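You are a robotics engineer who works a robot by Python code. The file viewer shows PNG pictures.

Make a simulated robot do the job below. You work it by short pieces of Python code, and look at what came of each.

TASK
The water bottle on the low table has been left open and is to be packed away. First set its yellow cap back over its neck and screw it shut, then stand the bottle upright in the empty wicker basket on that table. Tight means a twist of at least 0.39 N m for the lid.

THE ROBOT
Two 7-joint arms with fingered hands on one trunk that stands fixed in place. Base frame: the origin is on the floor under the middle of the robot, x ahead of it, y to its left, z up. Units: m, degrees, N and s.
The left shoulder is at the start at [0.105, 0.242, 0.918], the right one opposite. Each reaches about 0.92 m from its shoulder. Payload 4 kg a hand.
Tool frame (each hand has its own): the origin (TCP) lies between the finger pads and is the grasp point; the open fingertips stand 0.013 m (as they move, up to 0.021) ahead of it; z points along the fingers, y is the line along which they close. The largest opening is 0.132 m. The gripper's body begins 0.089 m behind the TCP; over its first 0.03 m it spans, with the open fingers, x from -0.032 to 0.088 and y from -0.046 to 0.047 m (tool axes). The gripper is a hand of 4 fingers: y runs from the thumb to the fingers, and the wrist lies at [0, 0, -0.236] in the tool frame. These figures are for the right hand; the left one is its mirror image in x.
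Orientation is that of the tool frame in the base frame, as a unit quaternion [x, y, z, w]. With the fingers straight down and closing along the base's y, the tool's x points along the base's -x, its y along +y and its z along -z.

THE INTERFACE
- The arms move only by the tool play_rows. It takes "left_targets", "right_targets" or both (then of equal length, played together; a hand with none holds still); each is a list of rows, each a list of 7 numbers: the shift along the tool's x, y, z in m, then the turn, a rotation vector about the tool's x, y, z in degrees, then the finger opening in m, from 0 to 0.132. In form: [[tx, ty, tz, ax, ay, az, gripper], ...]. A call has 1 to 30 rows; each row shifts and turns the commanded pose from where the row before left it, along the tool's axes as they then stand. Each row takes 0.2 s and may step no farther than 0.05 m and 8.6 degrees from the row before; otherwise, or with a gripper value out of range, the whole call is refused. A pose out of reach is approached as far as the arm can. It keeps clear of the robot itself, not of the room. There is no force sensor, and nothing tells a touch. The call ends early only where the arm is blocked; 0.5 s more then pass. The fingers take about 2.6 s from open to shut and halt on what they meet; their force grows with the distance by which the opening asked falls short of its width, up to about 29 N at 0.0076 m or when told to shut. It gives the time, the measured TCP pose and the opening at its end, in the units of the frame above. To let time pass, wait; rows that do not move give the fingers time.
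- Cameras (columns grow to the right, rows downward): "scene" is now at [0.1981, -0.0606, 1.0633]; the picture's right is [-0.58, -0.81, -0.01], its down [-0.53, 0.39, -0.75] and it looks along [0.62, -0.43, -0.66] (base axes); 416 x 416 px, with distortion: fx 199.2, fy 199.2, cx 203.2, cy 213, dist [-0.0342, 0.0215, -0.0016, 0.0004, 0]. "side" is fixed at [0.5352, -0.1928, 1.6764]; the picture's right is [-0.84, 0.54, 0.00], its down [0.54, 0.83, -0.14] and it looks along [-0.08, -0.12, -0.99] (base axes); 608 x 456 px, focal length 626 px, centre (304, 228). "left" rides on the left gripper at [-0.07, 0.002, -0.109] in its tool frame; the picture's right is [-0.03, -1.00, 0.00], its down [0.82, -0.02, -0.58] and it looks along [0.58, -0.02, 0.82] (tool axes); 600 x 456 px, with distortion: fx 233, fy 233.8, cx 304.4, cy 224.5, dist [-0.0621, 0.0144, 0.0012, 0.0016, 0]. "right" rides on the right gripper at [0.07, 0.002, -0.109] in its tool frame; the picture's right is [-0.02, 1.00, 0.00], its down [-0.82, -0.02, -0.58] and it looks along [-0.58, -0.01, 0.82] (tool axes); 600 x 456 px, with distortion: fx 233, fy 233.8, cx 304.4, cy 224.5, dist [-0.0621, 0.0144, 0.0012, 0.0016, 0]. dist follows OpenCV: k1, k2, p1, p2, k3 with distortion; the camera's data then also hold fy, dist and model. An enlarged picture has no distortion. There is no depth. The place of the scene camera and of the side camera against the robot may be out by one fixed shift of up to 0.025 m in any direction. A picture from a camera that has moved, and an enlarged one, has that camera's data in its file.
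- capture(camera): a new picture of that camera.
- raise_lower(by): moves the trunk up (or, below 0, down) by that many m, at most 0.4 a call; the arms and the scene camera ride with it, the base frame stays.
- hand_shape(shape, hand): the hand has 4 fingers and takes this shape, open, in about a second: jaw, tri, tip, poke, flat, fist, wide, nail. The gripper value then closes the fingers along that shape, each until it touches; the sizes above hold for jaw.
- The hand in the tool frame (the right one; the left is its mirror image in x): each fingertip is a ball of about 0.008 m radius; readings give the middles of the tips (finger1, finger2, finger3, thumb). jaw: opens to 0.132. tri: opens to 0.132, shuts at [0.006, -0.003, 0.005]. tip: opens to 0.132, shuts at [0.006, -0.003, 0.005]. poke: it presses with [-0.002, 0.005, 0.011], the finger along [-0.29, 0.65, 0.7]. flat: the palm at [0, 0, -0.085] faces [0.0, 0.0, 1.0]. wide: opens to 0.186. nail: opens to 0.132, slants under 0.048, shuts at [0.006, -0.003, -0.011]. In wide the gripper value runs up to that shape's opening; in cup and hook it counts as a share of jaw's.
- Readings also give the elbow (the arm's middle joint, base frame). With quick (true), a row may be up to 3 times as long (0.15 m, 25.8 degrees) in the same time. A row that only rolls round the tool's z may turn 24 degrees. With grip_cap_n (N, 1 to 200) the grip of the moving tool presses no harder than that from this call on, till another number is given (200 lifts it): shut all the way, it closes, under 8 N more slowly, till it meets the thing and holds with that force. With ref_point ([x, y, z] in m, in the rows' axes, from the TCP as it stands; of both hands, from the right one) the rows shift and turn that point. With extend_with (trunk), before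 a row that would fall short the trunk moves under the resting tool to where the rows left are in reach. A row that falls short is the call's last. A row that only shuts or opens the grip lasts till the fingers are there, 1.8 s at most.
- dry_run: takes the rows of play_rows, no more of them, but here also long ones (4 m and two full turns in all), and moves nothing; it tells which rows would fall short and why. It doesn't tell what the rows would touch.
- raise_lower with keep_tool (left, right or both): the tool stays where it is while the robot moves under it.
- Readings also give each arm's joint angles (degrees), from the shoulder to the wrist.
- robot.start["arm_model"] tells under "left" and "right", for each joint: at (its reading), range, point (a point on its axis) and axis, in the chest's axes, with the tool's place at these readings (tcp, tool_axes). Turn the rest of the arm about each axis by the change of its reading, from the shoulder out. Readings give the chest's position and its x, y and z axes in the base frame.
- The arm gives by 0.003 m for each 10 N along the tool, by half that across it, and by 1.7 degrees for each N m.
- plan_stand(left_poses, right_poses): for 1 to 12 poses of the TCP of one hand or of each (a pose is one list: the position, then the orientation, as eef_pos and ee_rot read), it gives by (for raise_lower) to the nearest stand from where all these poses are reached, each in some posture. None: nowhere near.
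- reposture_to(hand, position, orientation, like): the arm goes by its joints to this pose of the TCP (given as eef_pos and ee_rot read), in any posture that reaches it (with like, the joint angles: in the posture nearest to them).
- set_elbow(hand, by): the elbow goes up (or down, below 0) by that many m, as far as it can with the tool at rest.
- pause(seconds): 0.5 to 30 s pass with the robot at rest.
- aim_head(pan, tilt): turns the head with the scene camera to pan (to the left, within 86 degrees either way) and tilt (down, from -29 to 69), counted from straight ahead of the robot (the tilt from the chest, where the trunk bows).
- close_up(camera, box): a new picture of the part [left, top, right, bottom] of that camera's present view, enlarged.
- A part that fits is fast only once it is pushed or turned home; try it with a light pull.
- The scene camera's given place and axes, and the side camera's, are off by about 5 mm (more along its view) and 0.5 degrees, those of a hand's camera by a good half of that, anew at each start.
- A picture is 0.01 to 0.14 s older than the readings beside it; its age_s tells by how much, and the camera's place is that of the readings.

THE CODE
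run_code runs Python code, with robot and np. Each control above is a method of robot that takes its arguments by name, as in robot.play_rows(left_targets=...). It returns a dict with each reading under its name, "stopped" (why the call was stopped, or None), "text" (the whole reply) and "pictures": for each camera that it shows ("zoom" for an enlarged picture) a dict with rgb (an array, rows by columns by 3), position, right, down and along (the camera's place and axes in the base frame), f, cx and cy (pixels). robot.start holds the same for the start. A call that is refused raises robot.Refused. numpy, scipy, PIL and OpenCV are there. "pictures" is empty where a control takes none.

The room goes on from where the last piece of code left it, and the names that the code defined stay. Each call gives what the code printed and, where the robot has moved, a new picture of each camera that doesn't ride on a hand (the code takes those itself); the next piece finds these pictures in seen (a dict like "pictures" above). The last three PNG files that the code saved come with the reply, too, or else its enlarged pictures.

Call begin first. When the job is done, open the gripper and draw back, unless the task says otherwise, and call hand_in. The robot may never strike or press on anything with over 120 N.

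Request:
begin()

```text
The code runs in /workdir/runs/start0.
clock: 0.0
left_eef_pos: [0.5059, -0.0542, 0.9751]
left_ee_rot: [-0.001, 1.0, 0.001, 0.0]
left_gripper_width: 0.1321
left_shape: jaw
left_fingertips: [[-0.0193, 0.0734, 0.0048], [0.0174, 0.0737, 0.0052], [0.0177, -0.0742, 0.0046], [-0.0176, -0.0737, 0.0047]]
left_joint angles: [131.0, 1.7, -70.6, 71.5, -73.3, 115.0, -12.4]
left_elbow: [0.4305, 0.2263, 1.0575]
right_eef_pos: [0.4184, -0.4566, 0.9591]
right_ee_rot: [-0.001, 1.0, -0.001, 0.002]
right_gripper_width: 0.132
right_shape: jaw
right_fingertips: [[0.0183, 0.074, 0.0052], [-0.0182, 0.0745, 0.0048], [-0.0182, -0.0742, 0.006], [0.0182, -0.0743, 0.0044]]
right_joint angles: [16.9, 117.3, 25.8, 101.3, 122.4, -105.3, -67.7]
right_elbow: [0.1427, -0.5503, 1.0893]
trunk travel left (down, up): [-0.15, 0.605]
chest position: [0.071, -0.0, 0.9264]
chest axes: [[0.9486, 0.0003, -0.3164], [-0.0005, 1.0, -0.0004], [0.3164, 0.0005, 0.9486]]
head pan, tilt: [-35.5, 41.8]
at 0 s; pictures: scene, side
```

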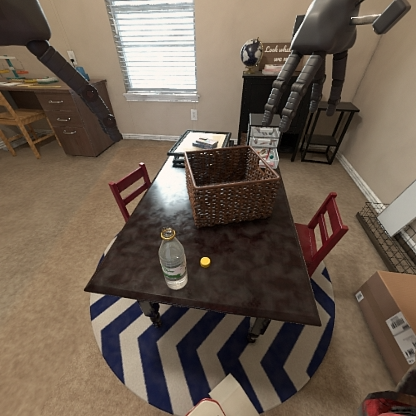

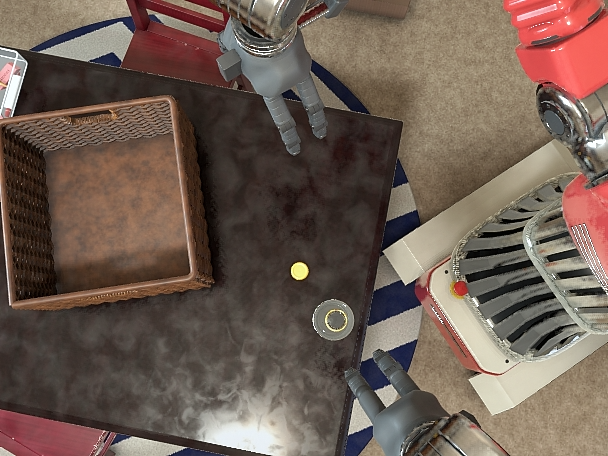

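```python
import numpy as np, json
print(robot.start.keys())
for k,v in robot.start['pictures'].items():
    print(k, {a:b for a,b in v.items() if a!='rgb'})
print(robot.start['arm_model'])
r=robot.close_up(camera='side',box=[270,240,390,360])
z1=r['pictures']['zoom']
r=robot.close_up(camera='scene',box=[140,210,230,300])
z2=r['pictures']['zoom']
for z in (z1,z2): print({a:b for a,b in z.items() if a!='rgb'}, z['rgb'].shape)
```

```text
dict_keys(['stopped', 'text', 'clock', 'left_eef_pos', 'left_ee_rot', 'left_gripper_width', 'left_shape', 'left_fingertips', 'left_joint angles', 'left_elbow', 'right_eef_pos', 'right_ee_rot', 'right_gripper_width', 'right_shape', 'right_fingertips', 'right_joint angles', 'right_elbow', 'trunk travel left (down, up)', 'chest position', 'chest axes', 'head pan, tilt', 'pictures', 'arm_model'])
scene {'position': array([ 0.1981, -0.0606,  1.0633]), 'right': array([-0.5802, -0.8144, -0.0097]), 'down': array([-0.5302,  0.3867, -0.7545]), 'along': array([ 0.6182, -0.4326, -0.6562]), 'f': 199.2, 'cx': 203.2, 'cy': 213.0, 'fy': 199.2, 'dist': array([-0.0342,  0.0215, -0.0016,  0.0004,  0.    ]), 'model': 'radial', 'age_s': 0.102}
right {'position': array([ 0.3494, -0.4542,  1.0668]), 'right': array([ 0.0206,  0.9998, -0.0027]), 'down': array([ 0.8149, -0.0152,  0.5794]), 'along': array([ 0.5792, -0.0142, -0.8151]), 'f': 233.0, 'cx': 304.4, 'cy': 224.5, 'fy': 233.8, 'dist': array([-0.0621,  0.0144,  0.0012,  0.0016,  0.    ]), 'model': 'radial', 'age_s': 0.102}
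left {'position': array([ 0.5726, -0.0517,  1.0851]), 'right': array([ 0.0268, -0.9996,  0.0014]), 'down': array([-0.8182, -0.021 ,  0.5745]), 'along': array([-0.5742, -0.0165, -0.8185]), 'f': 233.0, 'cx': 304.4, 'cy': 224.5, 'fy': 233.8, 'dist': array([-0.0621,  0.0144,  0.0012,  0.0016,  0.    ]), 'model': 'radial', 'age_s': 0.127}
side {'position': array([ 0.5352, -0.1928,  1.6764]), 'right': array([-0.8396,  0.5432,  0.    ]), 'down': array([ 0.5375,  0.8307, -0.145 ]), 'along': array([-0.0788, -0.1217, -0.9894]), 'f': 626.4, 'cx': 304.0, 'cy': 228.0, 'age_s': 0.127}
{'left': {'at': [131.03, 1.67, -70.61, 71.51, -73.26, 115.03, -12.44], 'range': [[-66.0, 170.0], [-23.0, 147.0], [-147.0, 147.0], [2.0, 144.0], [-164.0, 164.0], [-115.0, 115.0], [-172.0, 172.0]], 'point': [[0.0355, 0.17, 0.0037], [0.0355, 0.242, 0.0037], [0.1166, 0.2451, 0.0719], [0.3001, 0.2232, 0.2395], [0.3307, 0.1408, 0.3038], [0.344, -0.0557, 0.4062], [0.3606, -0.0556, 0.3538]], 'axis': [[0.0001, -1.0, -0.0004], [-0.6433, -0.0004, 0.7656], [-0.7653, -0.0289, -0.643], [0.6142, -0.3315, -0.7161], [-0.0601, 0.8852, -0.4614], [0.9304, 0.2171, 0.2953], [-0.3021, -0.0017, 0.9533]], 'slides': [False, False, False, False, False, False, False], 'tcp': [0.4154, -0.0553, 0.1809], 'tool_axes': [[-0.9533, -0.0018, -0.3021], [-0.0022, 1.0, 0.0011], [0.3021, 0.0017, -0.9533]]}, 'right': {'at': [16.93, 117.25, 25.81, 101.31, 122.45, -105.35, -67.69], 'range': [[-66.0, 170.0], [-23.0, 147.0], [-147.0, 147.0], [2.0, 144.0], [-164.0, 164.0], [-115.0, 115.0], [-172.0, 172.0]], 'point': [[0.0355, -0.1708, 0.0036], [0.0355, -0.2428, 0.0035], [0.0222, -0.3371, 0.0502], [0.0145, -0.551, 0.1782], [0.0957, -0.5381, 0.2497], [0.2664, -0.456, 0.3653], [0.2831, -0.4561, 0.3129]], 'axis': [[0.0001, -1.0, -0.0004], [-0.9616, 0.0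, -0.2746], [-0.1256, -0.8892, 0.4399], [-0.6384, 0.4119, 0.6502], [0.7693, 0.3698, 0.5211], [0.3643, -0.9238, 0.1177], [0.3026, -0.0021, -0.9531]], 'slides': [False, False, False, False, False, False, False], 'tcp': [0.3379, -0.4565, 0.1401], 'tool_axes': [[-0.9531, -0.0035, -0.3026], [-0.0027, 1.0, -0.0031], [0.3026, -0.0021, -0.9531]]}}
{'position': array([ 0.5352, -0.1928,  1.6764]), 'right': array([-0.8396,  0.5432,  0.    ]), 'down': array([ 0.5375,  0.8307, -0.145 ]), 'along': array([-0.0788, -0.1217, -0.9894]), 'f': 2380.4, 'cx': 205.2, 'cy': -45.6, 'age_s': 0.127} (456, 608, 3)
{'position': array([ 0.1981, -0.0606,  1.0633]), 'right': array([-0.5802, -0.8144, -0.0097]), 'down': array([-0.5302,  0.3867, -0.7545]), 'along': array([ 0.6182, -0.4326, -0.6562]), 'f': 910.9, 'cx': 292.1, 'cy': 13.7, 'age_s': 0.102} (416, 416, 3)
at 0 s; pictures: 002_zoom.png, 003_zoom.png
```

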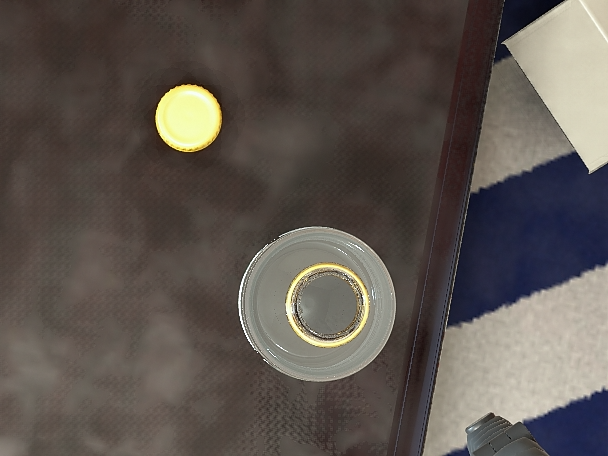

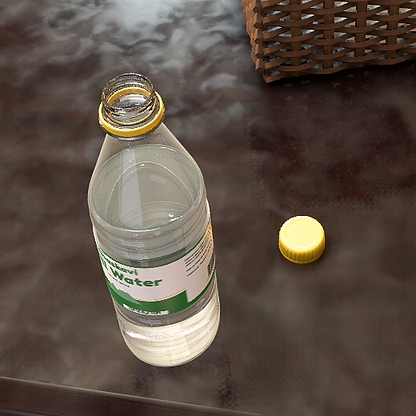

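```python
import cv2
from PIL import Image
from scipy.spatial.transform import Rotation as R
def ray(c,u,v):
    if 'dist' in c:
        K=np.array([[c['f'],0,c['cx']],[0,c.get('fy',c['f']),c['cy']],[0,0,1]])
        x,y=cv2.undistortPoints(np.array([[[u,v]]],float),K,np.array(c['dist'],float))[0,0]
    else:
        x,y=(u-c['cx'])/c['f'],(v-c['cy'])/c['f']
    d=np.array(c['along'])+x*np.array(c['right'])+y*np.array(c['down'])
    return np.array(c['position'],float),d/np.linalg.norm(d)
def proj(c,P):
    P=np.atleast_2d(P)-np.array(c['position'])
    Q=np.stack([P@c['right'],P@c['down'],P@c['along']],1)
    K=np.array([[c['f'],0,c['cx']],[0,c.get('fy',c['f']),c['cy']],[0,0,1]])
    return cv2.projectPoints(Q,np.zeros(3),np.zeros(3),K,np.array(c.get('dist',np.zeros(5)),float))[0][:,0]
def tri(*rays):
    A=np.zeros((3,3));b=np.zeros(3)
    for o,d in rays:
        M=np.eye(3)-np.outer(d,d);A+=M;b+=M@o
    p=np.linalg.solve(A,b)
    return p,[np.linalg.norm(np.cross(p-o,d)) for o,d in rays]
def onz(c,u,v,z):
    o,d=ray(c,u,v);return o+d*(z-o[2])/d[2]
def save(c,name): Image.fromarray(np.asarray(c['rgb'] if isinstance(c,dict) else c).astype('uint8')).save(name)
np.set_printoptions(precision=4,suppress=True)
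print('cap',tri(ray(z1,188.5,117),ray(z2,302,232)))
print('ring',tri(ray(z1,327,305),ray(z2,131,113)))
print('lip',tri(ray(z1,329,305),ray(z2,127,91)))
S=robot.start['pictures']
save(S['left'],'l.png');save(S['right'],'r.png')
sc=S['scene'];sd=S['side']
print('table corners',tri(ray(sc,321,325),ray(sd,402,121)))
print('basket top near right',tri(ray(sc,280,178),ray(sd,174,97)))
print('basket top near left',tri(ray(sc,193,187),ray(sd,198,278)))
print('basket top far left',tri(ray(sc,185,152),ray(sd,11,307)))
```

```text
cap (array([ 0.4938, -0.2714,  0.554 ]), [np.float64(0.0015587628793567708), np.float64(0.0015587628793566832)])
ring (array([ 0.4947, -0.1684,  0.7347]), [np.float64(0.002267517983759615), np.float64(0.002267517983759602)])
lip (array([ 0.4947, -0.1684,  0.7501]), [np.float64(0.0022725383309794346), np.float64(0.0022725383309793877)])
table corners (array([ 0.1796, -0.4031,  0.5318]), [np.float64(0.0030118730121952105), np.float64(0.003011873012195163)])
basket top near right (array([ 0.5191, -0.6009,  0.7152]), [np.float64(0.0012427659081406107), np.float64(0.0012427659081405483)])
basket top near left (array([ 0.637 , -0.3322,  0.7219]), [np.float64(0.0012336203737043831), np.float64(0.0012336203737042897)])
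basket top far left (array([ 0.9005, -0.4572,  0.7071]), [np.float64(0.0041606112814136145), np.float64(0.004160611281413604)])
at 0 s; pictures: l.png, r.png
```

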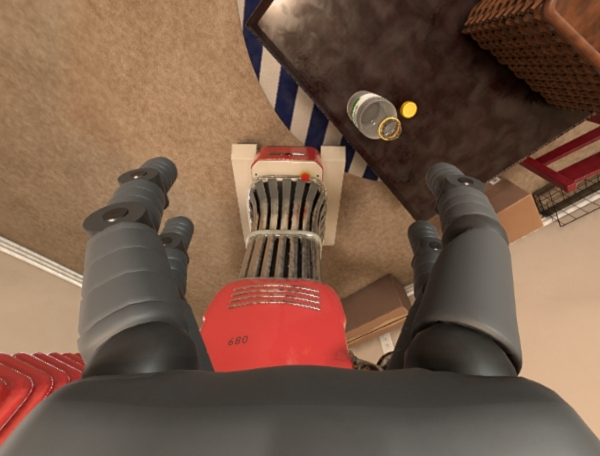

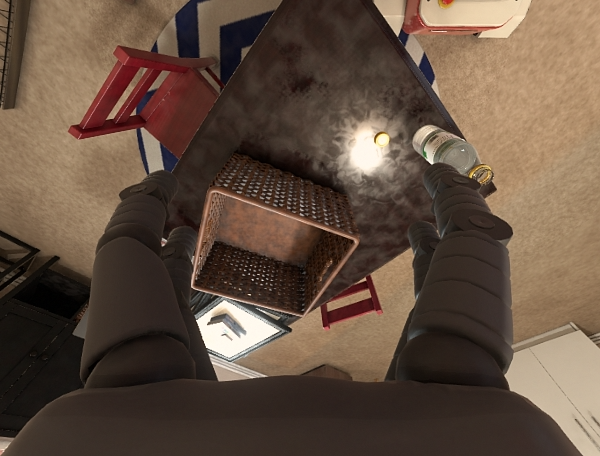

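```python
z3=robot.close_up(camera='left',box=[335,75,435,151])['pictures']['zoom']
z4=robot.close_up(camera='right',box=[365,105,505,211])['pictures']['zoom']
for z in (z3,z4): print({a:b for a,b in z.items() if a!='rgb'}, z['rgb'].shape)
```

```text
{'position': array([ 0.5726, -0.0517,  1.0851]), 'right': array([ 0.0268, -0.9996,  0.0014]), 'down': array([-0.8182, -0.021 ,  0.5745]), 'along': array([-0.5742, -0.0165, -0.8185]), 'f': 1296.5, 'cx': -163.1, 'cy': 864.1, 'age_s': 0.127} (453, 600, 3)
{'position': array([ 0.3494, -0.4542,  1.0668]), 'right': array([ 0.0206,  0.9998, -0.0027]), 'down': array([ 0.8149, -0.0152,  0.5794]), 'along': array([ 0.5792, -0.0142, -0.8151]), 'f': 933.5, 'cx': -243.7, 'cy': 505.1, 'age_s': 0.102} (453, 600, 3)
at 0 s; pictures: 004_zoom.png, 005_zoom.png
```

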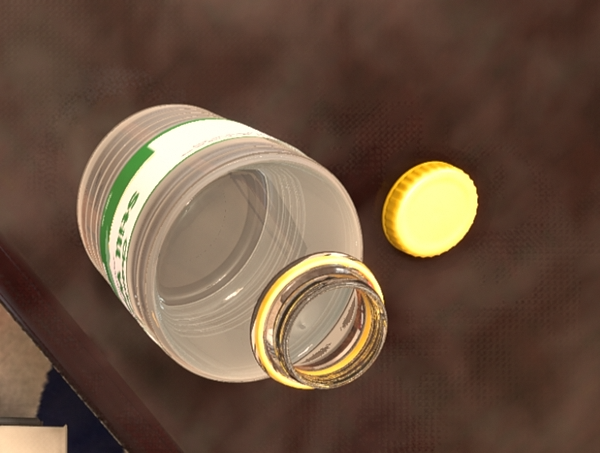

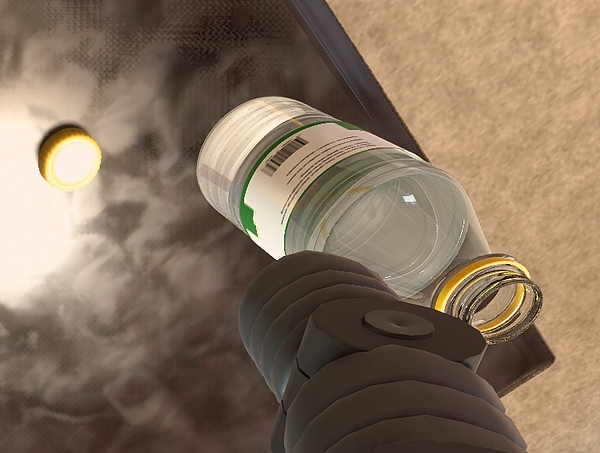

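```python
print('cap',tri(ray(z3,437,212),ray(z4,75,162)))
print('lip',tri(ray(z3,335,336),ray(z4,507,310)))
print('cap4',tri(ray(z3,437,212),ray(z4,75,162),ray(z1,188.5,117),ray(z2,302,232)))
print('lip4',tri(ray(z3,335,336),ray(z4,507,310),ray(z1,329,305),ray(z2,127,91)))
# sizes
print('cap d',66/2380.4*(1.6764-.554)/0.995, 'body d',156/2380.4*(1.6764-.68), 'ring',83/2380.4*(1.6764-.735),'lip',68/2380.4*(1.6764-.75))
for n,(u,v) in dict(c1=(402,121),c2=(342,455),c3=(0,48),c4=(0,410)).items(): print(n,onz(sd,u,v,0.538))
for n,(u,v) in dict(c1=(174,97),c2=(198,278),c3=(11,307),c4=(-5,121)).items(): print(n,onz(sd,u,v,0.715))
print(robot.start['text'])
```

```text
cap (array([ 0.4976, -0.2833,  0.5372]), [np.float64(0.0007158670035548265), np.float64(0.0007158670035550012)])
lip (array([ 0.4971, -0.1795,  0.7416]), [np.float64(0.00027173077585928646), np.float64(0.0002717307758591915)])
cap4 (array([ 0.4973, -0.2785,  0.541 ]), [np.float64(0.0036727757324146936), np.float64(0.005525991876394651), np.float64(0.008186037114005224), np.float64(0.002935709566608071)])
lip4 (array([ 0.4976, -0.1737,  0.743 ]), [np.float64(0.005111490575647972), np.float64(0.005180166141158364), np.float64(0.007988404128901424), np.float64(0.002485333088770142)])
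cap d 0.03127653052694154 body d 0.0652992774323643 ring 0.03282481935809107 lip 0.02646412367669299
c1 [ 0.1788 -0.4036  0.538 ]
c2 [0.6063 0.0391 0.538 ]
c3 [ 0.7445 -0.9424  0.538 ]
c4 [ 1.0703 -0.3517  0.538 ]
c1 [ 0.5182 -0.6019  0.715 ]
c2 [ 0.6372 -0.3343  0.715 ]
c3 [ 0.8994 -0.4514  0.715 ]
c4 [ 0.7779 -0.7226  0.715 ]
clock: 0.0
left_eef_pos: [0.5059, -0.0542, 0.9751]
left_ee_rot: [-0.001, 1.0, 0.001, 0.0]
left_gripper_width: 0.1321
left_shape: jaw
left_fingertips: [[-0.0193, 0.0734, 0.0048], [0.0174, 0.0737, 0.0052], [0.0177, -0.0742, 0.0046], [-0.0176, -0.0737, 0.0047]]
left_joint angles: [131.0, 1.7, -70.6, 71.5, -73.3, 115.0, -12.4]
left_elbow: [0.4305, 0.2263, 1.0575]
right_eef_pos: [0.4184, -0.4566, 0.9591]
right_ee_rot: [-0.001, 1.0, -0.001, 0.002]
right_gripper_width: 0.132
right_shape: jaw
right_fingertips: [[0.0183, 0.074, 0.0052], [-0.0182, 0.0745, 0.0048], [-0.0182, -0.0742, 0.006], [0.0182, -0.0743, 0.0044]]
right_joint angles: [16.9, 117.3, 25.8, 101.3, 122.4, -105.3, -67.7]
right_elbow: [0.1427, -0.5503, 1.0893]
trunk travel left (down, up): [-0.15, 0.605]
chest position: [0.071, -0.0, 0.9264]
chest axes: [[0.9486, 0.0003, -0.3164], [-0.0005, 1.0, -0.0004], [0.3164, 0.0005, 0.9486]]
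head pan, tilt: [-35.5, 41.8]
at 0 s; pictures: none, as the robot has not moved
```

```python
from scipy.spatial.transform import Slerp
last=dict(robot.start)
CMD={h:[np.array(robot.start[h+'_eef_pos'],float),R.from_quat(robot.start[h+'_ee_rot']),0.132] for h in('left','right')}
def meas(h,r=None):
    r=r or last
    return np.array(r[h+'_eef_pos'],float),R.from_quat(r[h+'_ee_rot'])
def show(h,r=None):
    r=r or last
    p,q=meas(h,r)
    e=(CMD[h][1].inv()*q).as_rotvec(degrees=True)
    print(h,'t',r.get('clock'),'pos',p,'err_mm',np.round((p-CMD[h][0])*1000,1),'roterr',np.round(e,2),'w',r[h+'_gripper_width'],'J',r[h+'_joint angles'],'stop',r.get('stopped'))
def mkrows(p0,q0,p1,q1,g,step=0.03,ang=7.0,n=None):
    rv=(q0.inv()*q1).as_rotvec(degrees=True)
    N=n or max(1,int(np.ceil(max(np.linalg.norm(p1-p0)/step,np.linalg.norm(rv)/ang))))
    rows=[];q=q0
    for i in range(N):
        d=q.inv().apply((p1-p0)/N)
        rows.append([*map(float,d),*map(float,rv/N),float(g)])
        q=q*R.from_rotvec(rv/N,degrees=True)
    return rows
def play(h,rows,**kw):
    global last
    for i in range(0,len(rows),30):
        ch=rows[i:i+30]
        r=robot.play_rows(**{h+'_targets':ch},**kw)
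        last=r
        p,q,g=CMD[h]
        for w in ch:
            p=p+q.apply(w[:3]);q=q*R.from_rotvec(w[3:6],degrees=True);g=w[6]
        CMD[h]=[p,q,g]
        if r['stopped']:
            print('STOPPED',r['stopped']);print(r['text'])
            CMD[h]=[*meas(h),g];break
    return r
def goto(h,p=None,q=None,g=None,step=0.03,ang=7.0,n=None,quiet=False,**kw):
    p0,q0,g0=CMD[h]
    p=p0 if p is None else np.array(p,float); q=q0 if q is None else q; g=g0 if g is None else g
    r=play(h,mkrows(p0,q0,p,q,g,step,ang,n),**kw)
    if not quiet: show(h)
    return r
def axes(x,z):
    z=np.array(z,float);z/=np.linalg.norm(z);x=np.array(x,float);x-=z*(x@z);x/=np.linalg.norm(x)
    return R.from_matrix(np.stack([x,np.cross(z,x),z],1))
def down(a):  # tool x points at azimuth a
    a=np.radians(a);return axes([np.cos(a),np.sin(a),0],[0,0,-1])
def side(az,tilt=0):
    a,t=np.radians([az,tilt]);return axes([0,0,-1],[np.cos(a)*np.cos(t),np.sin(a)*np.cos(t),-np.sin(t)])
def dry(h,wps):
    p0,q0,g=CMD[h];rows=[]
    for p,q in wps:
        p=np.array(p,float);rows+=mkrows(p0,q0,p,q,g,0.1,20);p0,q0=p,q
    print(robot.dry_run(**{h+'_targets':rows})['text'])
B=np.array([0.497,-0.180,0.62])
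qL=side(-53);aL=qL.apply([0,0,1])
dry('left',[([0.45,0.02,0.88],side(-53,30)),(B-0.13*aL+[0,0,0.12],qL),(B-0.13*aL,qL),(B,qL)])
dry('right',[([0.497,-0.30,0.85],down(-90)),([0.497,-0.283,0.54],down(-90)),([0.497,-0.283,0.8],down(-90)),([0.497,-0.18,0.8],down(-90)),([0.497,-0.18,0.745],down(-90))])
```

```text
left hand would fall short: row 4, 5, 6, 7, 8, 9, 10 (row 4: joint 4 at its end (1 is at the shoulder); short by 0.016 m and 10.0 degrees; another posture of the arm reaches the last pose; with extend_with the robot looks for a place from which the rows are in reach)
left fingertips at the last pose, as now bent (base frame): [[0.561, -0.14, 0.638], [0.561, -0.14, 0.602], [0.442, -0.229, 0.601], [0.442, -0.229, 0.637]]
every row is in reach
right fingertips at the last pose, as now bent (base frame): [[0.425, -0.198, 0.739], [0.425, -0.162, 0.739], [0.573, -0.161, 0.739], [0.573, -0.197, 0.739]]
at 0 s; pictures: scene, side
```

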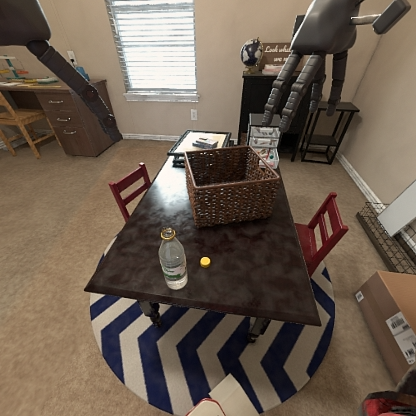

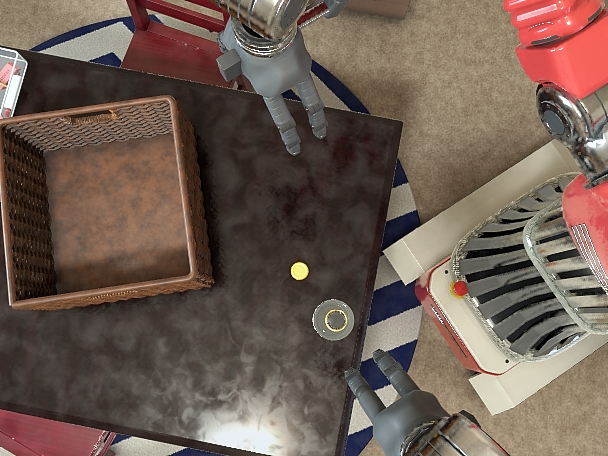

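```python
for az in (-53,-65,-80):
    qL=side(az);aL=qL.apply([0,0,1])
    print('az',az)
    dry('left',[([0.55,0.08,0.85],side(az,70)),([0.52,0.05,0.72],side(az,35)),(B-0.14*aL+[0,0,0.03],qL),(B-0.14*aL,qL),(B,qL)])
```

```text
az -53
every row is in reach
left fingertips at the last pose, as now bent (base frame): [[0.561, -0.14, 0.637], [0.561, -0.14, 0.601], [0.443, -0.229, 0.601], [0.443, -0.229, 0.637]]
az -65
every row is in reach
left fingertips at the last pose, as now bent (base frame): [[0.568, -0.154, 0.638], [0.568, -0.154, 0.602], [0.434, -0.216, 0.601], [0.434, -0.216, 0.637]]
az -80
every row is in reach
left fingertips at the last pose, as now bent (base frame): [[0.572, -0.173, 0.637], [0.572, -0.173, 0.601], [0.426, -0.198, 0.601], [0.426, -0.198, 0.637]]
at 0 s; pictures: scene, side
```

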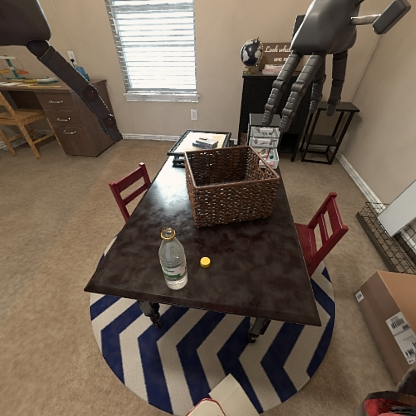

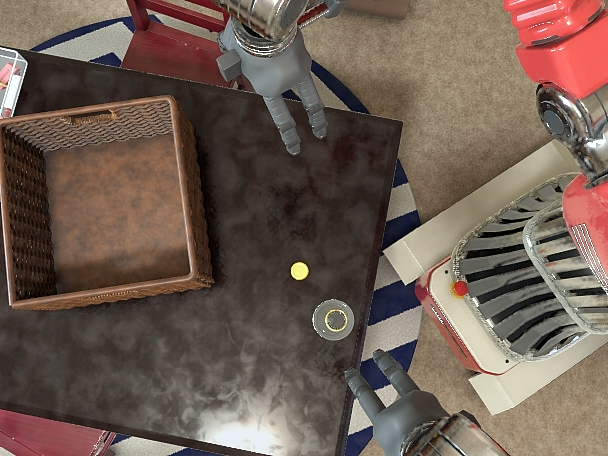

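```python
az=-65;qL=side(az);aL=qL.apply([0,0,1])
goto('left',[0.55,0.08,0.85],side(az,70))
goto('left',[0.52,0.05,0.74],side(az,35))
goto('left',B-0.14*aL+[0,0,0.08],qL)
cl=robot.capture(camera='left')['pictures']['left'];save(cl,'l.png')
print(last['text'])
```

```text
left t 2.5 pos [0.5494 0.0784 0.8515] err_mm [-0.6 -1.6  1.5] roterr [-0.48 -0.04  0.04] w 0.1321 J [115.9, 37.4, -74.1, 105.7, -80.7, 87.9, -84.4] stop None
left t 4.8 pos [0.5225 0.0503 0.7387] err_mm [ 2.5  0.3 -1.3] roterr [ 0.07 -0.15  0.37] w 0.1321 J [86.0, 56.1, -72.5, 128.1, -106.2, 41.5, -83.5] stop None
left t 6.6 pos [ 0.4405 -0.0541  0.6998] err_mm [ 2.7 -1.  -0.2] roterr [0.11 0.04 0.07] w 0.1321 J [38.4, 40.9, -57.4, 130.2, -155.5, 12.1, -75.7] stop None
clock: 6.6
left_eef_pos: [0.4405, -0.0541, 0.6998]
left_ee_rot: [0.381, 0.596, -0.38, 0.596]
left_gripper_width: 0.1321
left_shape: jaw
left_fingertips: [[-0.0193, 0.0734, 0.0048], [0.0174, 0.0737, 0.0052], [0.0177, -0.0742, 0.0046], [-0.0176, -0.0737, 0.0047]]
left_joint angles: [38.4, 40.9, -57.4, 130.2, -155.5, 12.1, -75.7]
left_elbow: [0.2148, 0.4543, 0.6522]
right_eef_pos: [0.4189, -0.4566, 0.9588]
right_ee_rot: [-0.002, 1.0, -0.002, 0.003]
right_gripper_width: 0.132
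right_shape: jaw
right_fingertips: [[0.0183, 0.074, 0.0052], [-0.0182, 0.0745, 0.0048], [-0.0182, -0.0742, 0.006], [0.0182, -0.0743, 0.0044]]
right_joint angles: [16.8, 117.3, 25.8, 101.4, 122.3, -105.2, -67.7]
right_elbow: [0.1417, -0.5507, 1.0883]
left joints allow a turn about the tool's z of: [100.0, -260.0]
trunk travel left (down, up): [-0.15, 0.605]
chest position: [0.0708, -0.0, 0.9267]
chest axes: [[0.9488, 0.0001, -0.3159], [-0.0003, 1.0, -0.0004], [0.3159, 0.0004, 0.9488]]
head pan, tilt: [-35.5, 41.8]
at 7 s; pictures: scene, side, l.png
```

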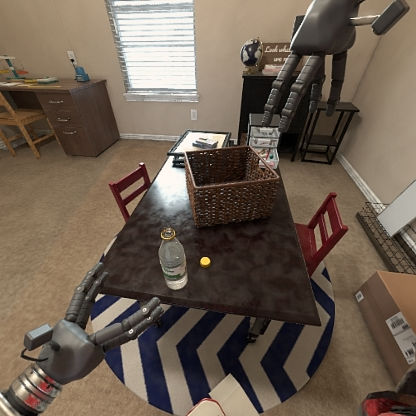

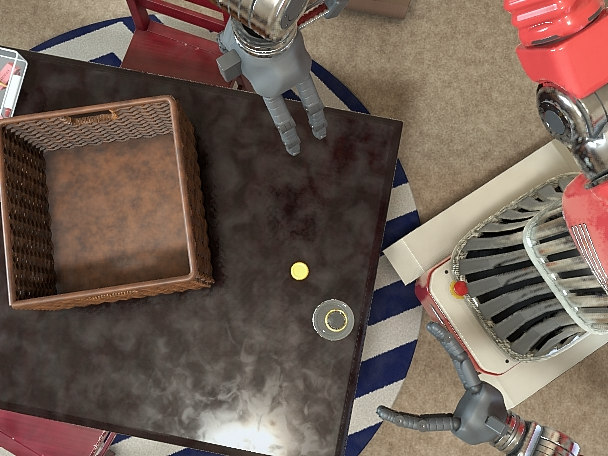

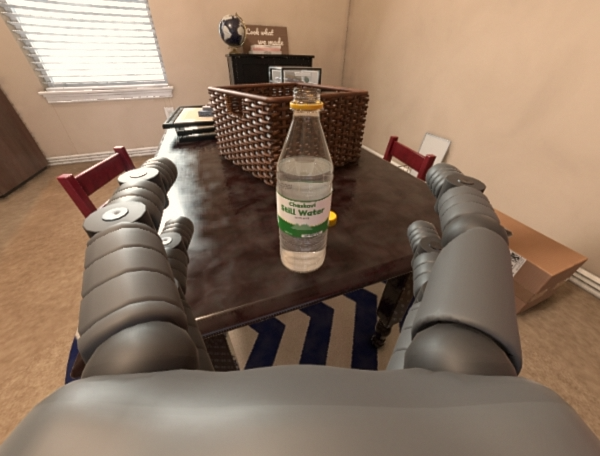

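```python
z5=robot.close_up(camera='left',box=[256,70,356,146])['pictures']['zoom']
z6=robot.close_up(camera='left',box=[170,80,440,285])['pictures']['zoom']
goto('right',[0.497,-0.30,0.86],down(-90))
cr=robot.capture(camera='right')['pictures']['right'];save(cr,'r.png');save(z5,'z5.png');save(z6,'z6.png')
print(last['text'])
```

```text
right t 10.3 pos [ 0.497  -0.3001  0.8614] err_mm [-0.  -0.1  1.4] roterr [0.08 0.4  0.08] w 0.132 J [-14.3, 129.9, 44.8, 108.3, 122.3, -84.4, -137.5] stop None
clock: 10.3
left_eef_pos: [0.4402, -0.0527, 0.7003]
left_ee_rot: [0.38, 0.596, -0.38, 0.596]
left_gripper_width: 0.1321
left_shape: jaw
left_fingertips: [[-0.0193, 0.0734, 0.0048], [0.0174, 0.0737, 0.0052], [0.0177, -0.0742, 0.0046], [-0.0176, -0.0737, 0.0047]]
left_joint angles: [38.2, 41.0, -57.4, 130.0, -155.6, 11.8, -75.8]
left_elbow: [0.2148, 0.4543, 0.6522]
right_eef_pos: [0.497, -0.3001, 0.8614]
right_ee_rot: [-0.707, 0.708, -0.003, -0.002]
right_gripper_width: 0.132
right_shape: jaw
right_fingertips: [[0.0183, 0.074, 0.0052], [-0.0182, 0.0745, 0.0048], [-0.0182, -0.0742, 0.006], [0.0182, -0.0743, 0.0044]]
right_joint angles: [-14.3, 129.9, 44.8, 108.3, 122.3, -84.4, -137.5]
right_elbow: [0.2552, -0.4998, 1.1082]
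right joints allow a turn about the tool's z of: [320.0, -40.0]
trunk travel left (down, up): [-0.15, 0.605]
chest position: [0.0703, -0.0006, 0.926]
chest axes: [[0.949, 0.0, -0.3154], [-0.0002, 1.0, -0.0005], [0.3154, 0.0005, 0.949]]
head pan, tilt: [-35.5, 41.8]
at 10 s; pictures: scene, side, r.png, z5.png, z6.png
```

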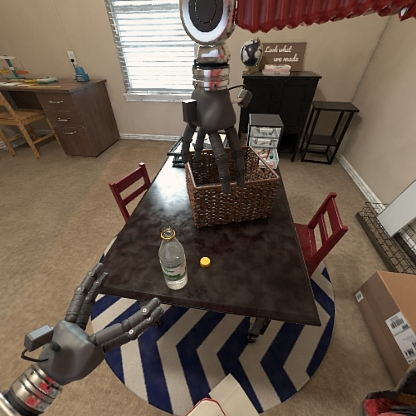

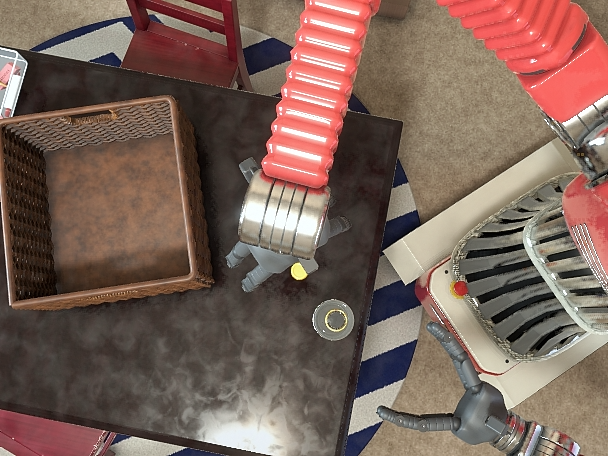

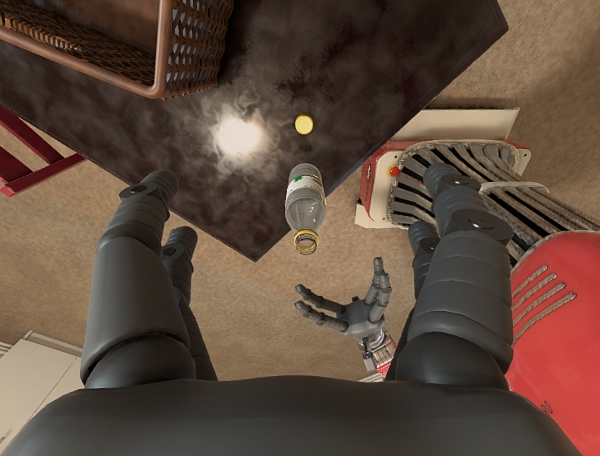

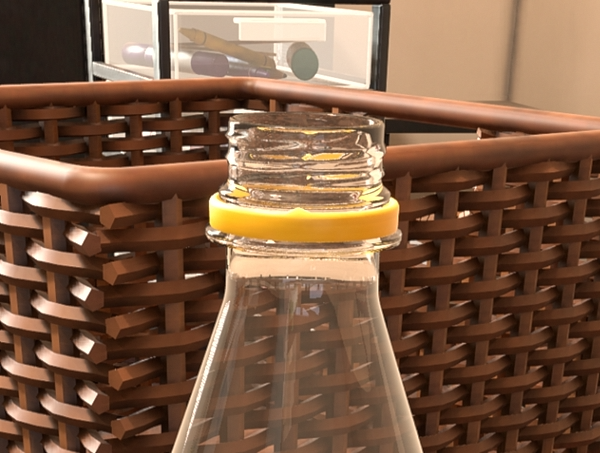

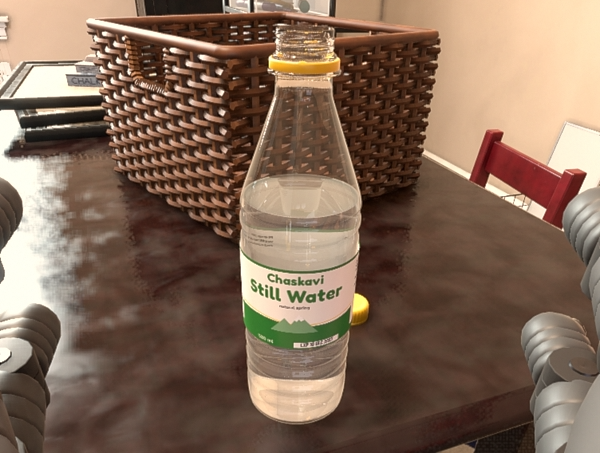

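```python
z7=robot.close_up(camera='right',box=[256,205,356,281])['pictures']['zoom']
z8=robot.close_up(camera='right',box=[254,87,354,163])['pictures']['zoom']
def grip(h,g,n=1,**kw):
    r=play(h,[[0,0,0,0,0,0,g]]*n,**kw);print(h,'w',r[h+'_gripper_width'],np.array(r[h+'_fingertips']).tolist(),'t',r['clock']);return r
for g in (0.07,0.045,0.03,0.015): grip('right',g)
c1=robot.capture(camera='right')['pictures']['right']
last=robot.hand_shape(shape='tri',hand='right');print(last['right_fingertips'])
for g in (0.07,0.045,0.03): grip('right',g)
c2=robot.capture(camera='right')['pictures']['right']
save(np.hstack([c1['rgb'],c2['rgb']]),'a.png');save(z7,'z7.png');save(z8,'z8.png')
```

```text
right w 0.0696 [[0.018, 0.0426, 0.0045], [-0.0182, 0.0429, 0.0058], [-0.0176, -0.043, 0.0056], [0.0181, -0.0442, 0.0049]] t 12.3
right w 0.0444 [[0.0175, 0.0294, 0.0055], [-0.0178, 0.0305, 0.0052], [-0.0186, -0.0299, 0.0052], [0.0183, -0.03, 0.0049]] t 13.6
right w 0.0289 [[0.018, 0.0217, 0.005], [-0.0178, 0.0223, 0.0048], [-0.0177, -0.0229, 0.0051], [0.0183, -0.0223, 0.0047]] t 14.7
right w 0.0144 [[0.0188, 0.0147, 0.0048], [-0.0178, 0.0151, 0.0046], [-0.0176, -0.0152, 0.0049], [0.0174, -0.0163, 0.0051]] t 15.7
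[[0.0173, 0.0716, 0.0055], [-0.0174, 0.0724, 0.0045], [-0.0184, -0.0721, 0.0047], [0.0181, -0.0727, 0.0057]]
right w 0.0694 [[0.0178, 0.0416, 0.0054], [-0.018, 0.0418, 0.0048], [-0.0184, -0.0412, 0.0049], [0.0177, -0.0433, 0.0053]] t 19.0
right w 0.046 [[0.0182, 0.0309, 0.0054], [-0.0175, 0.031, 0.0052], [-0.0187, -0.0309, 0.0047], [0.0183, -0.0309, 0.005]] t 20.1
right w 0.0294 [[0.019, 0.0222, 0.0041], [-0.0185, 0.0219, 0.0056], [-0.0183, -0.0219, 0.005], [0.0182, -0.0226, 0.0042]] t 21.4
at 21 s; pictures: scene, side, a.png, z7.png, z8.png
```

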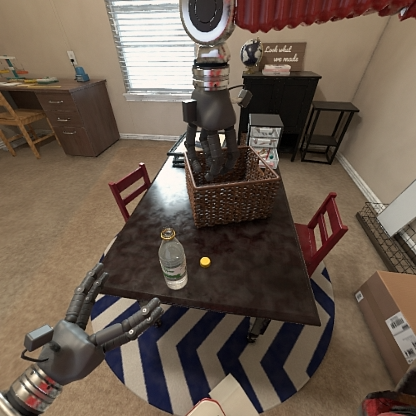

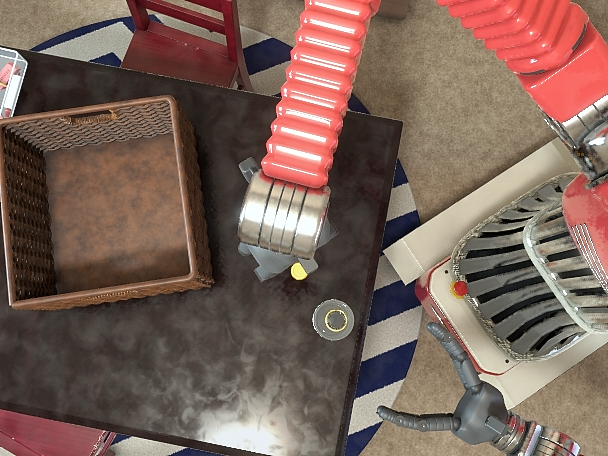

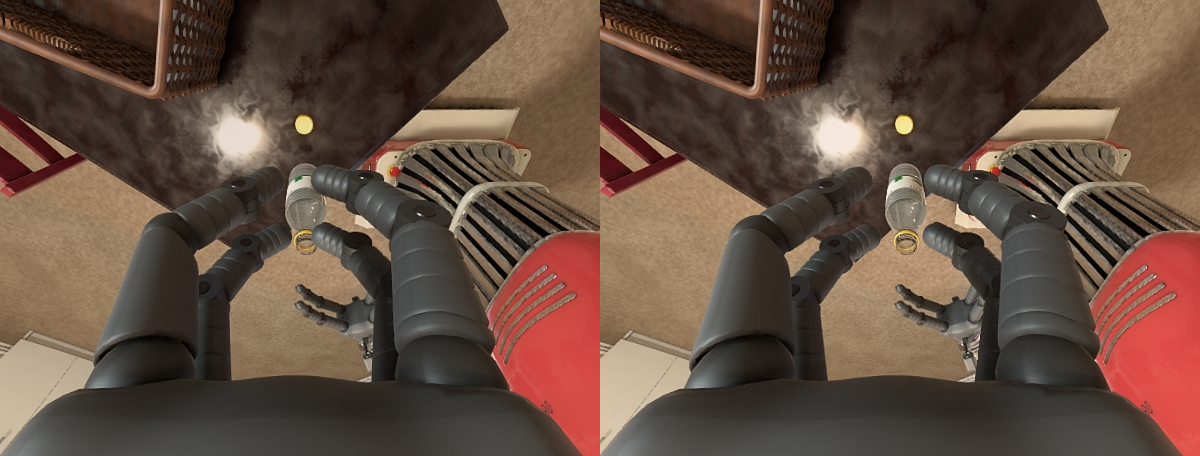

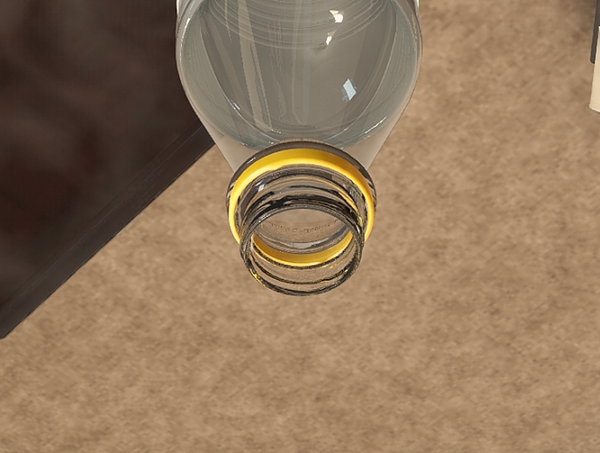

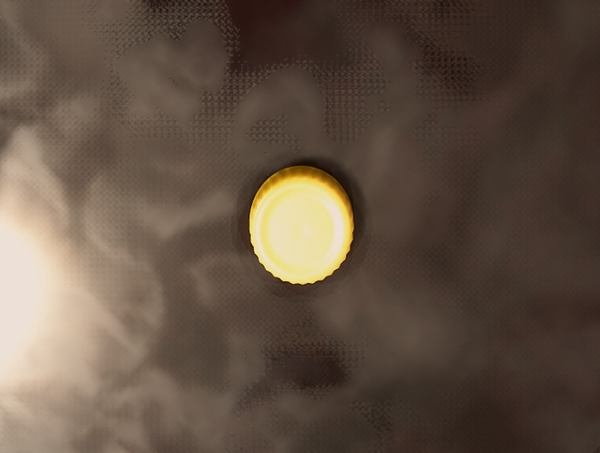

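```python
last=robot.hand_shape(shape='jaw',hand='right');CMD['right'][2]=0.132
print('lip',tri(ray(z7,301,251),ray(z5,305.5,121)))
print('lip all',tri(ray(z7,301,251),ray(z5,305.5,121),ray(z3,335,336),ray(z4,507,310)))
print('cap',tri(ray(z8,301,232),ray(z3,437,212),ray(z4,75,162)))
lip=tri(ray(z7,301,251),ray(z5,305.5,121))[0]
def onplane(c,u,v,P):
    o,d=ray(c,u,v);n=P-o;n[2]=0;n/=np.linalg.norm(n);return o+d*((P-o)@n)/(d@n)
for nm,c,a,b in [('lip',z5,(228,121),(384,124)),('ringtop',z5,(209,199),(399,203)),('ringbot',z5,(210,221),(398,225)),('flange',z5,(205,233),(402,238)),('neck',z5,(228,255),(379,258)),('shoulder',z6,(241,200),(361,203)),('label top',z6,(241,251),(359,254)),('label bot',z6,(244,320),(351,323)),('low',z6,(248,385),(344,388))]:
    A=onplane(c,*a,lip);Bb=onplane(c,*b,lip);print(nm,(A+Bb)/2,np.linalg.norm(A-Bb))
print('cap d',104/z8['f']*((np.array([.4976,-.283,.538])-z8['position'])@z8['along']))
```

```text
lip (array([ 0.4983, -0.1838,  0.7505]), [np.float64(5.9506665451197065e-05), np.float64(5.9506665451272986e-05)])
lip all (array([ 0.4972, -0.1805,  0.7472]), [np.float64(0.0012049357916444467), np.float64(0.003662649479764665), np.float64(0.002866626656698433), np.float64(0.0033974025368454265)])
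cap (array([ 0.4979, -0.2825,  0.5382]), [np.float64(0.0014511547157112783), np.float64(0.0008794706872553271), np.float64(0.0013166728531283226)])
lip [ 0.4982 -0.1839  0.7503] 0.02588782745709673
ringtop [ 0.4981 -0.1839  0.7387] 0.032494994676645884
ringbot [ 0.4981 -0.1839  0.7353] 0.032430800714065317
flange [ 0.4981 -0.1839  0.7334] 0.0341541439916653
neck [ 0.498  -0.184   0.7301] 0.026394631563680077
shoulder [ 0.4979 -0.184   0.6707] 0.06402706637704868
label top [ 0.4978 -0.1841  0.6404] 0.06711834102215243
label bot [ 0.4981 -0.1839  0.5923] 0.06683876412165686
low [ 0.498  -0.184   0.5376] 0.06608240596398911
cap d 0.03135985473605391
at 22 s; pictures: scene, side
```

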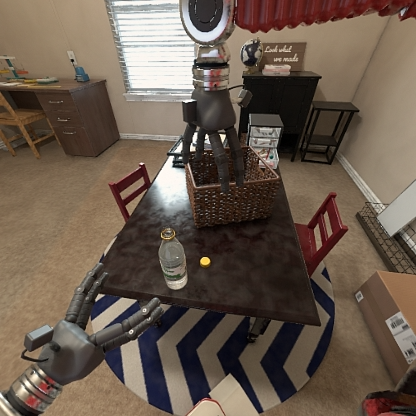

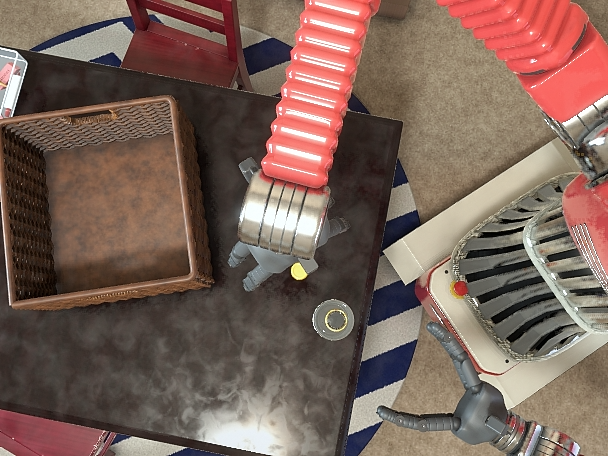

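```python
views=[]
def zoom_at(cam,P,half=50):
    r=robot.capture(camera=cam);c=r['pictures'][cam]
    u,v=proj(c,P)[0];H,W=c['rgb'].shape[:2];hh=half*H/W
    u=np.clip(u,half,W-half);v=np.clip(v,hh,H-hh)
    r=robot.close_up(camera=cam,box=[float(u-half),float(v-hh),float(u+half),float(v+hh)])
    return r['pictures']['zoom']
CAP=np.array([0.4979,-0.2825,0.532]);LIP=np.array([0.4975,-0.181,0.747])
def collect():
    global last
    last=robot.pause(seconds=0.5)
    p,q=meas('right')
    views.append(dict(p=p,q=q,cap=zoom_at('right',CAP),lip=zoom_at('right',LIP)))
for p,q in [([0.497,-0.25,0.80],down(-90)),([0.497,-0.22,0.80],down(-135)),([0.497,-0.22,0.80],down(180)),([0.497,-0.18,0.80],down(135)),([0.497,-0.18,0.80],down(90))]:
    goto('right',p,q);collect()
def sheet(ims,cols=3,sc=0.66):
    ims=[cv2.resize(np.asarray(i),(int(600*sc),int(453*sc)),interpolation=cv2.INTER_AREA) for i in ims]
    while len(ims)%cols: ims.append(ims[0]*0)
    return np.vstack([np.hstack(ims[i:i+cols]) for i in range(0,len(ims),cols)])
save(sheet([v['cap']['rgb'] for v in views]),'a.png');save(sheet([v['lip']['rgb'] for v in views]),'b.png')
```

```text
right t 23.4 pos [ 0.4994 -0.2516  0.7989] err_mm [ 2.4 -1.6 -1.1] roterr [-0.16  0.49  0.16] w 0.1322 J [-21.0, 135.3, 44.7, 113.3, 119.6, -74.1, -129.5] stop None
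right t 25.7 pos [ 0.4981 -0.2199  0.8003] err_mm [1.1 0.1 0.3] roterr [-0.03  0.36 -0.03] w 0.1322 J [-23.6, 138.5, 48.5, 113.0, 120.4, -73.8, -81.0] stop None
right t 28.0 pos [ 0.4972 -0.2193  0.7991] err_mm [ 0.2  0.7 -0.9] roterr [ 0.23 -0.    0.11] w 0.1322 J [-23.2, 138.3, 48.4, 113.3, 120.3, -73.6, -35.8] stop None
right t 30.4 pos [ 0.497  -0.1799  0.8004] err_mm [0.  0.1 0.4] roterr [0.04 0.11 0.18] w 0.1322 J [-28.6, 141.4, 56.0, 112.5, 119.2, -75.2, 15.1] stop None
right t 32.8 pos [ 0.4979 -0.1791  0.8004] err_mm [0.9 0.9 0.4] roterr [-0.08 -0.08  0.24] w 0.1322 J [-29.4, 141.3, 56.6, 112.4, 118.6, -75.5, 60.6] stop None
at 33 s; pictures: scene, side, a.png, b.png
```

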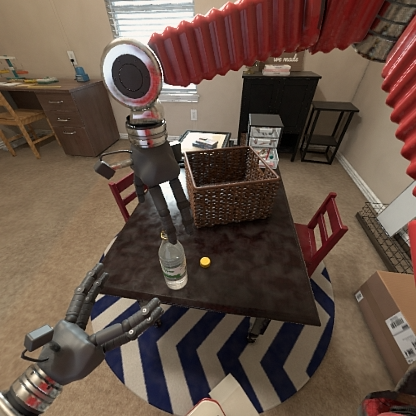

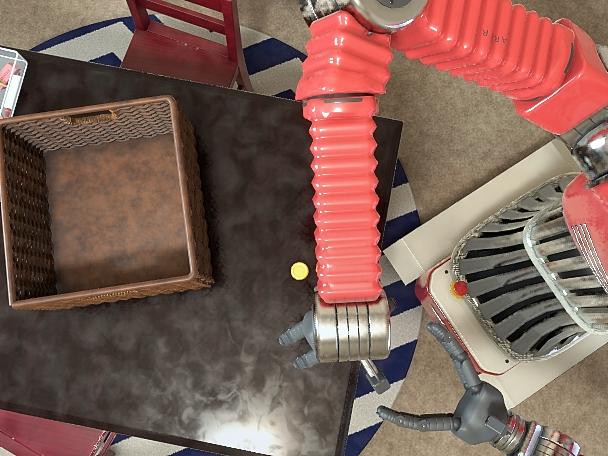

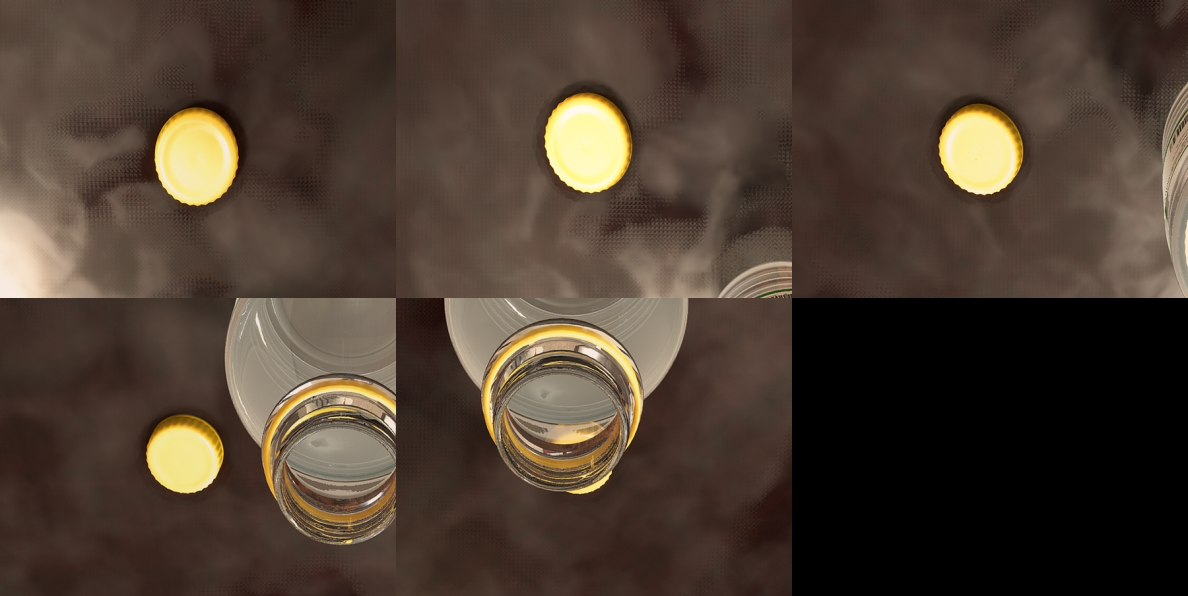

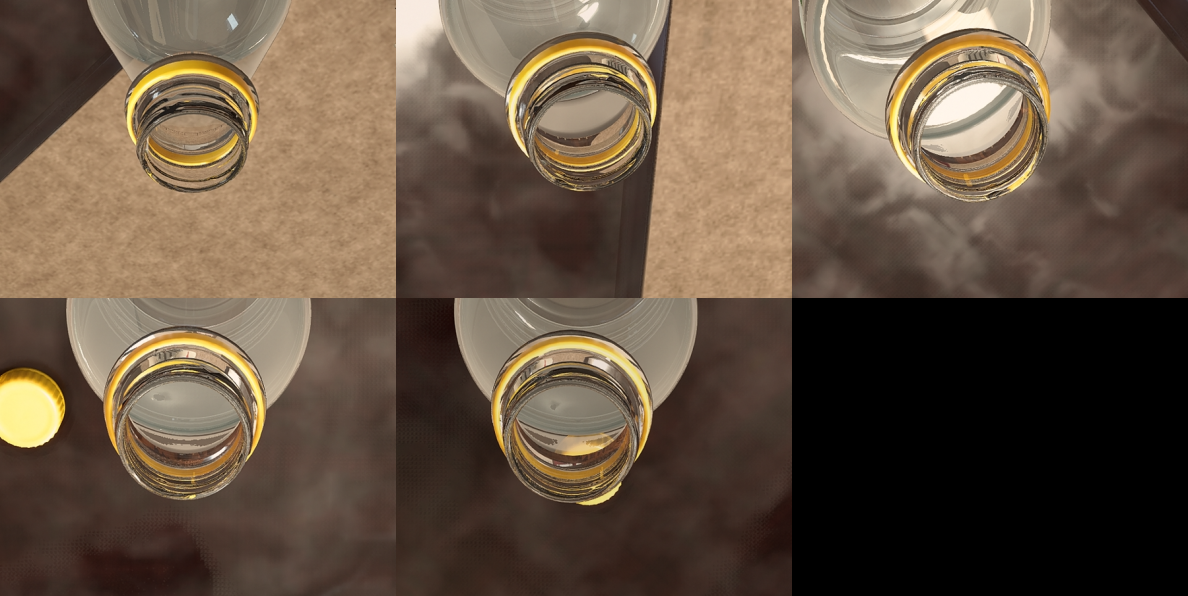

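```python
goto('right',[0.497,-0.25,0.81],down(180),ang=8.5)
goto('right',[0.497,-0.27,0.81],down(-90),ang=8.5)
q0=down(-90)
for p,q in [([0.53,-0.27,0.80],R.from_rotvec([0,25,0],degrees=True)*q0),([0.47,-0.27,0.80],R.from_rotvec([0,-20,0],degrees=True)*q0),([0.497,-0.27,0.80],R.from_rotvec([-20,0,0],degrees=True)*q0)]:
    goto('right',p,q);collect()
goto('right',[0.497,-0.29,0.80],q0,g=0.06)
goto('right',[0.497,-0.29,0.68],q0,g=0.06);collect()
save(sheet([v['cap']['rgb'] for v in views[5:]],2,1),'a.png');save(sheet([v['lip']['rgb'] for v in views[5:]],2,1),'b.png')
```

```text
right t 35.9 pos [ 0.4998 -0.2493  0.81  ] err_mm [2.8 0.7 0. ] roterr [ 0.23 -0.11 -0.34] w 0.1322 J [-35.5, 128.3, 65.8, 112.8, 111.7, -86.8, -34.6] stop None
right t 38.5 pos [ 0.4986 -0.2698  0.8089] err_mm [ 1.6  0.2 -1.1] roterr [0.08 0.08 0.08] w 0.1322 J [-39.7, 124.2, 72.4, 112.8, 109.3, -91.7, -125.4] stop None
right t 39.8 pos [ 0.5305 -0.269   0.7976] err_mm [ 0.5  1.  -2.4] roterr [-0.32 -0.16 -0.04] w 0.1322 J [-47.3, 139.7, 67.1, 83.1, 124.9, -105.4, -140.0] stop None
right t 42.2 pos [ 0.4717 -0.2692  0.7989] err_mm [ 1.7  0.8 -1.1] roterr [ 0.28  0.21 -0.2 ] w 0.1322 J [-31.7, 113.8, 66.6, 134.9, 91.6, -80.8, -113.1] stop None
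right t 44.1 pos [ 0.4977 -0.2705  0.799 ] err_mm [ 0.7 -0.5 -1. ] roterr [0.08 0.28 0.01] w 0.1322 J [-37.3, 136.9, 64.6, 113.7, 103.1, -98.3, -116.8] stop None
right t 45.6 pos [ 0.4984 -0.2899  0.7989] err_mm [ 1.4  0.1 -1.1] roterr [ 0.08  0.08 -0.16] w 0.0932 J [-37.5, 122.1, 67.3, 113.1, 108.5, -89.6, -128.6] stop None
right t 47.1 pos [ 0.4982 -0.289   0.6792] err_mm [ 1.2  1.  -0.8] roterr [-0.08  0.24 -0.16] w 0.0603 J [-47.5, 121.9, 60.1, 116.6, 97.1, -76.6, -125.8] stop None
at 48 s; pictures: scene, side, a.png, b.png
```

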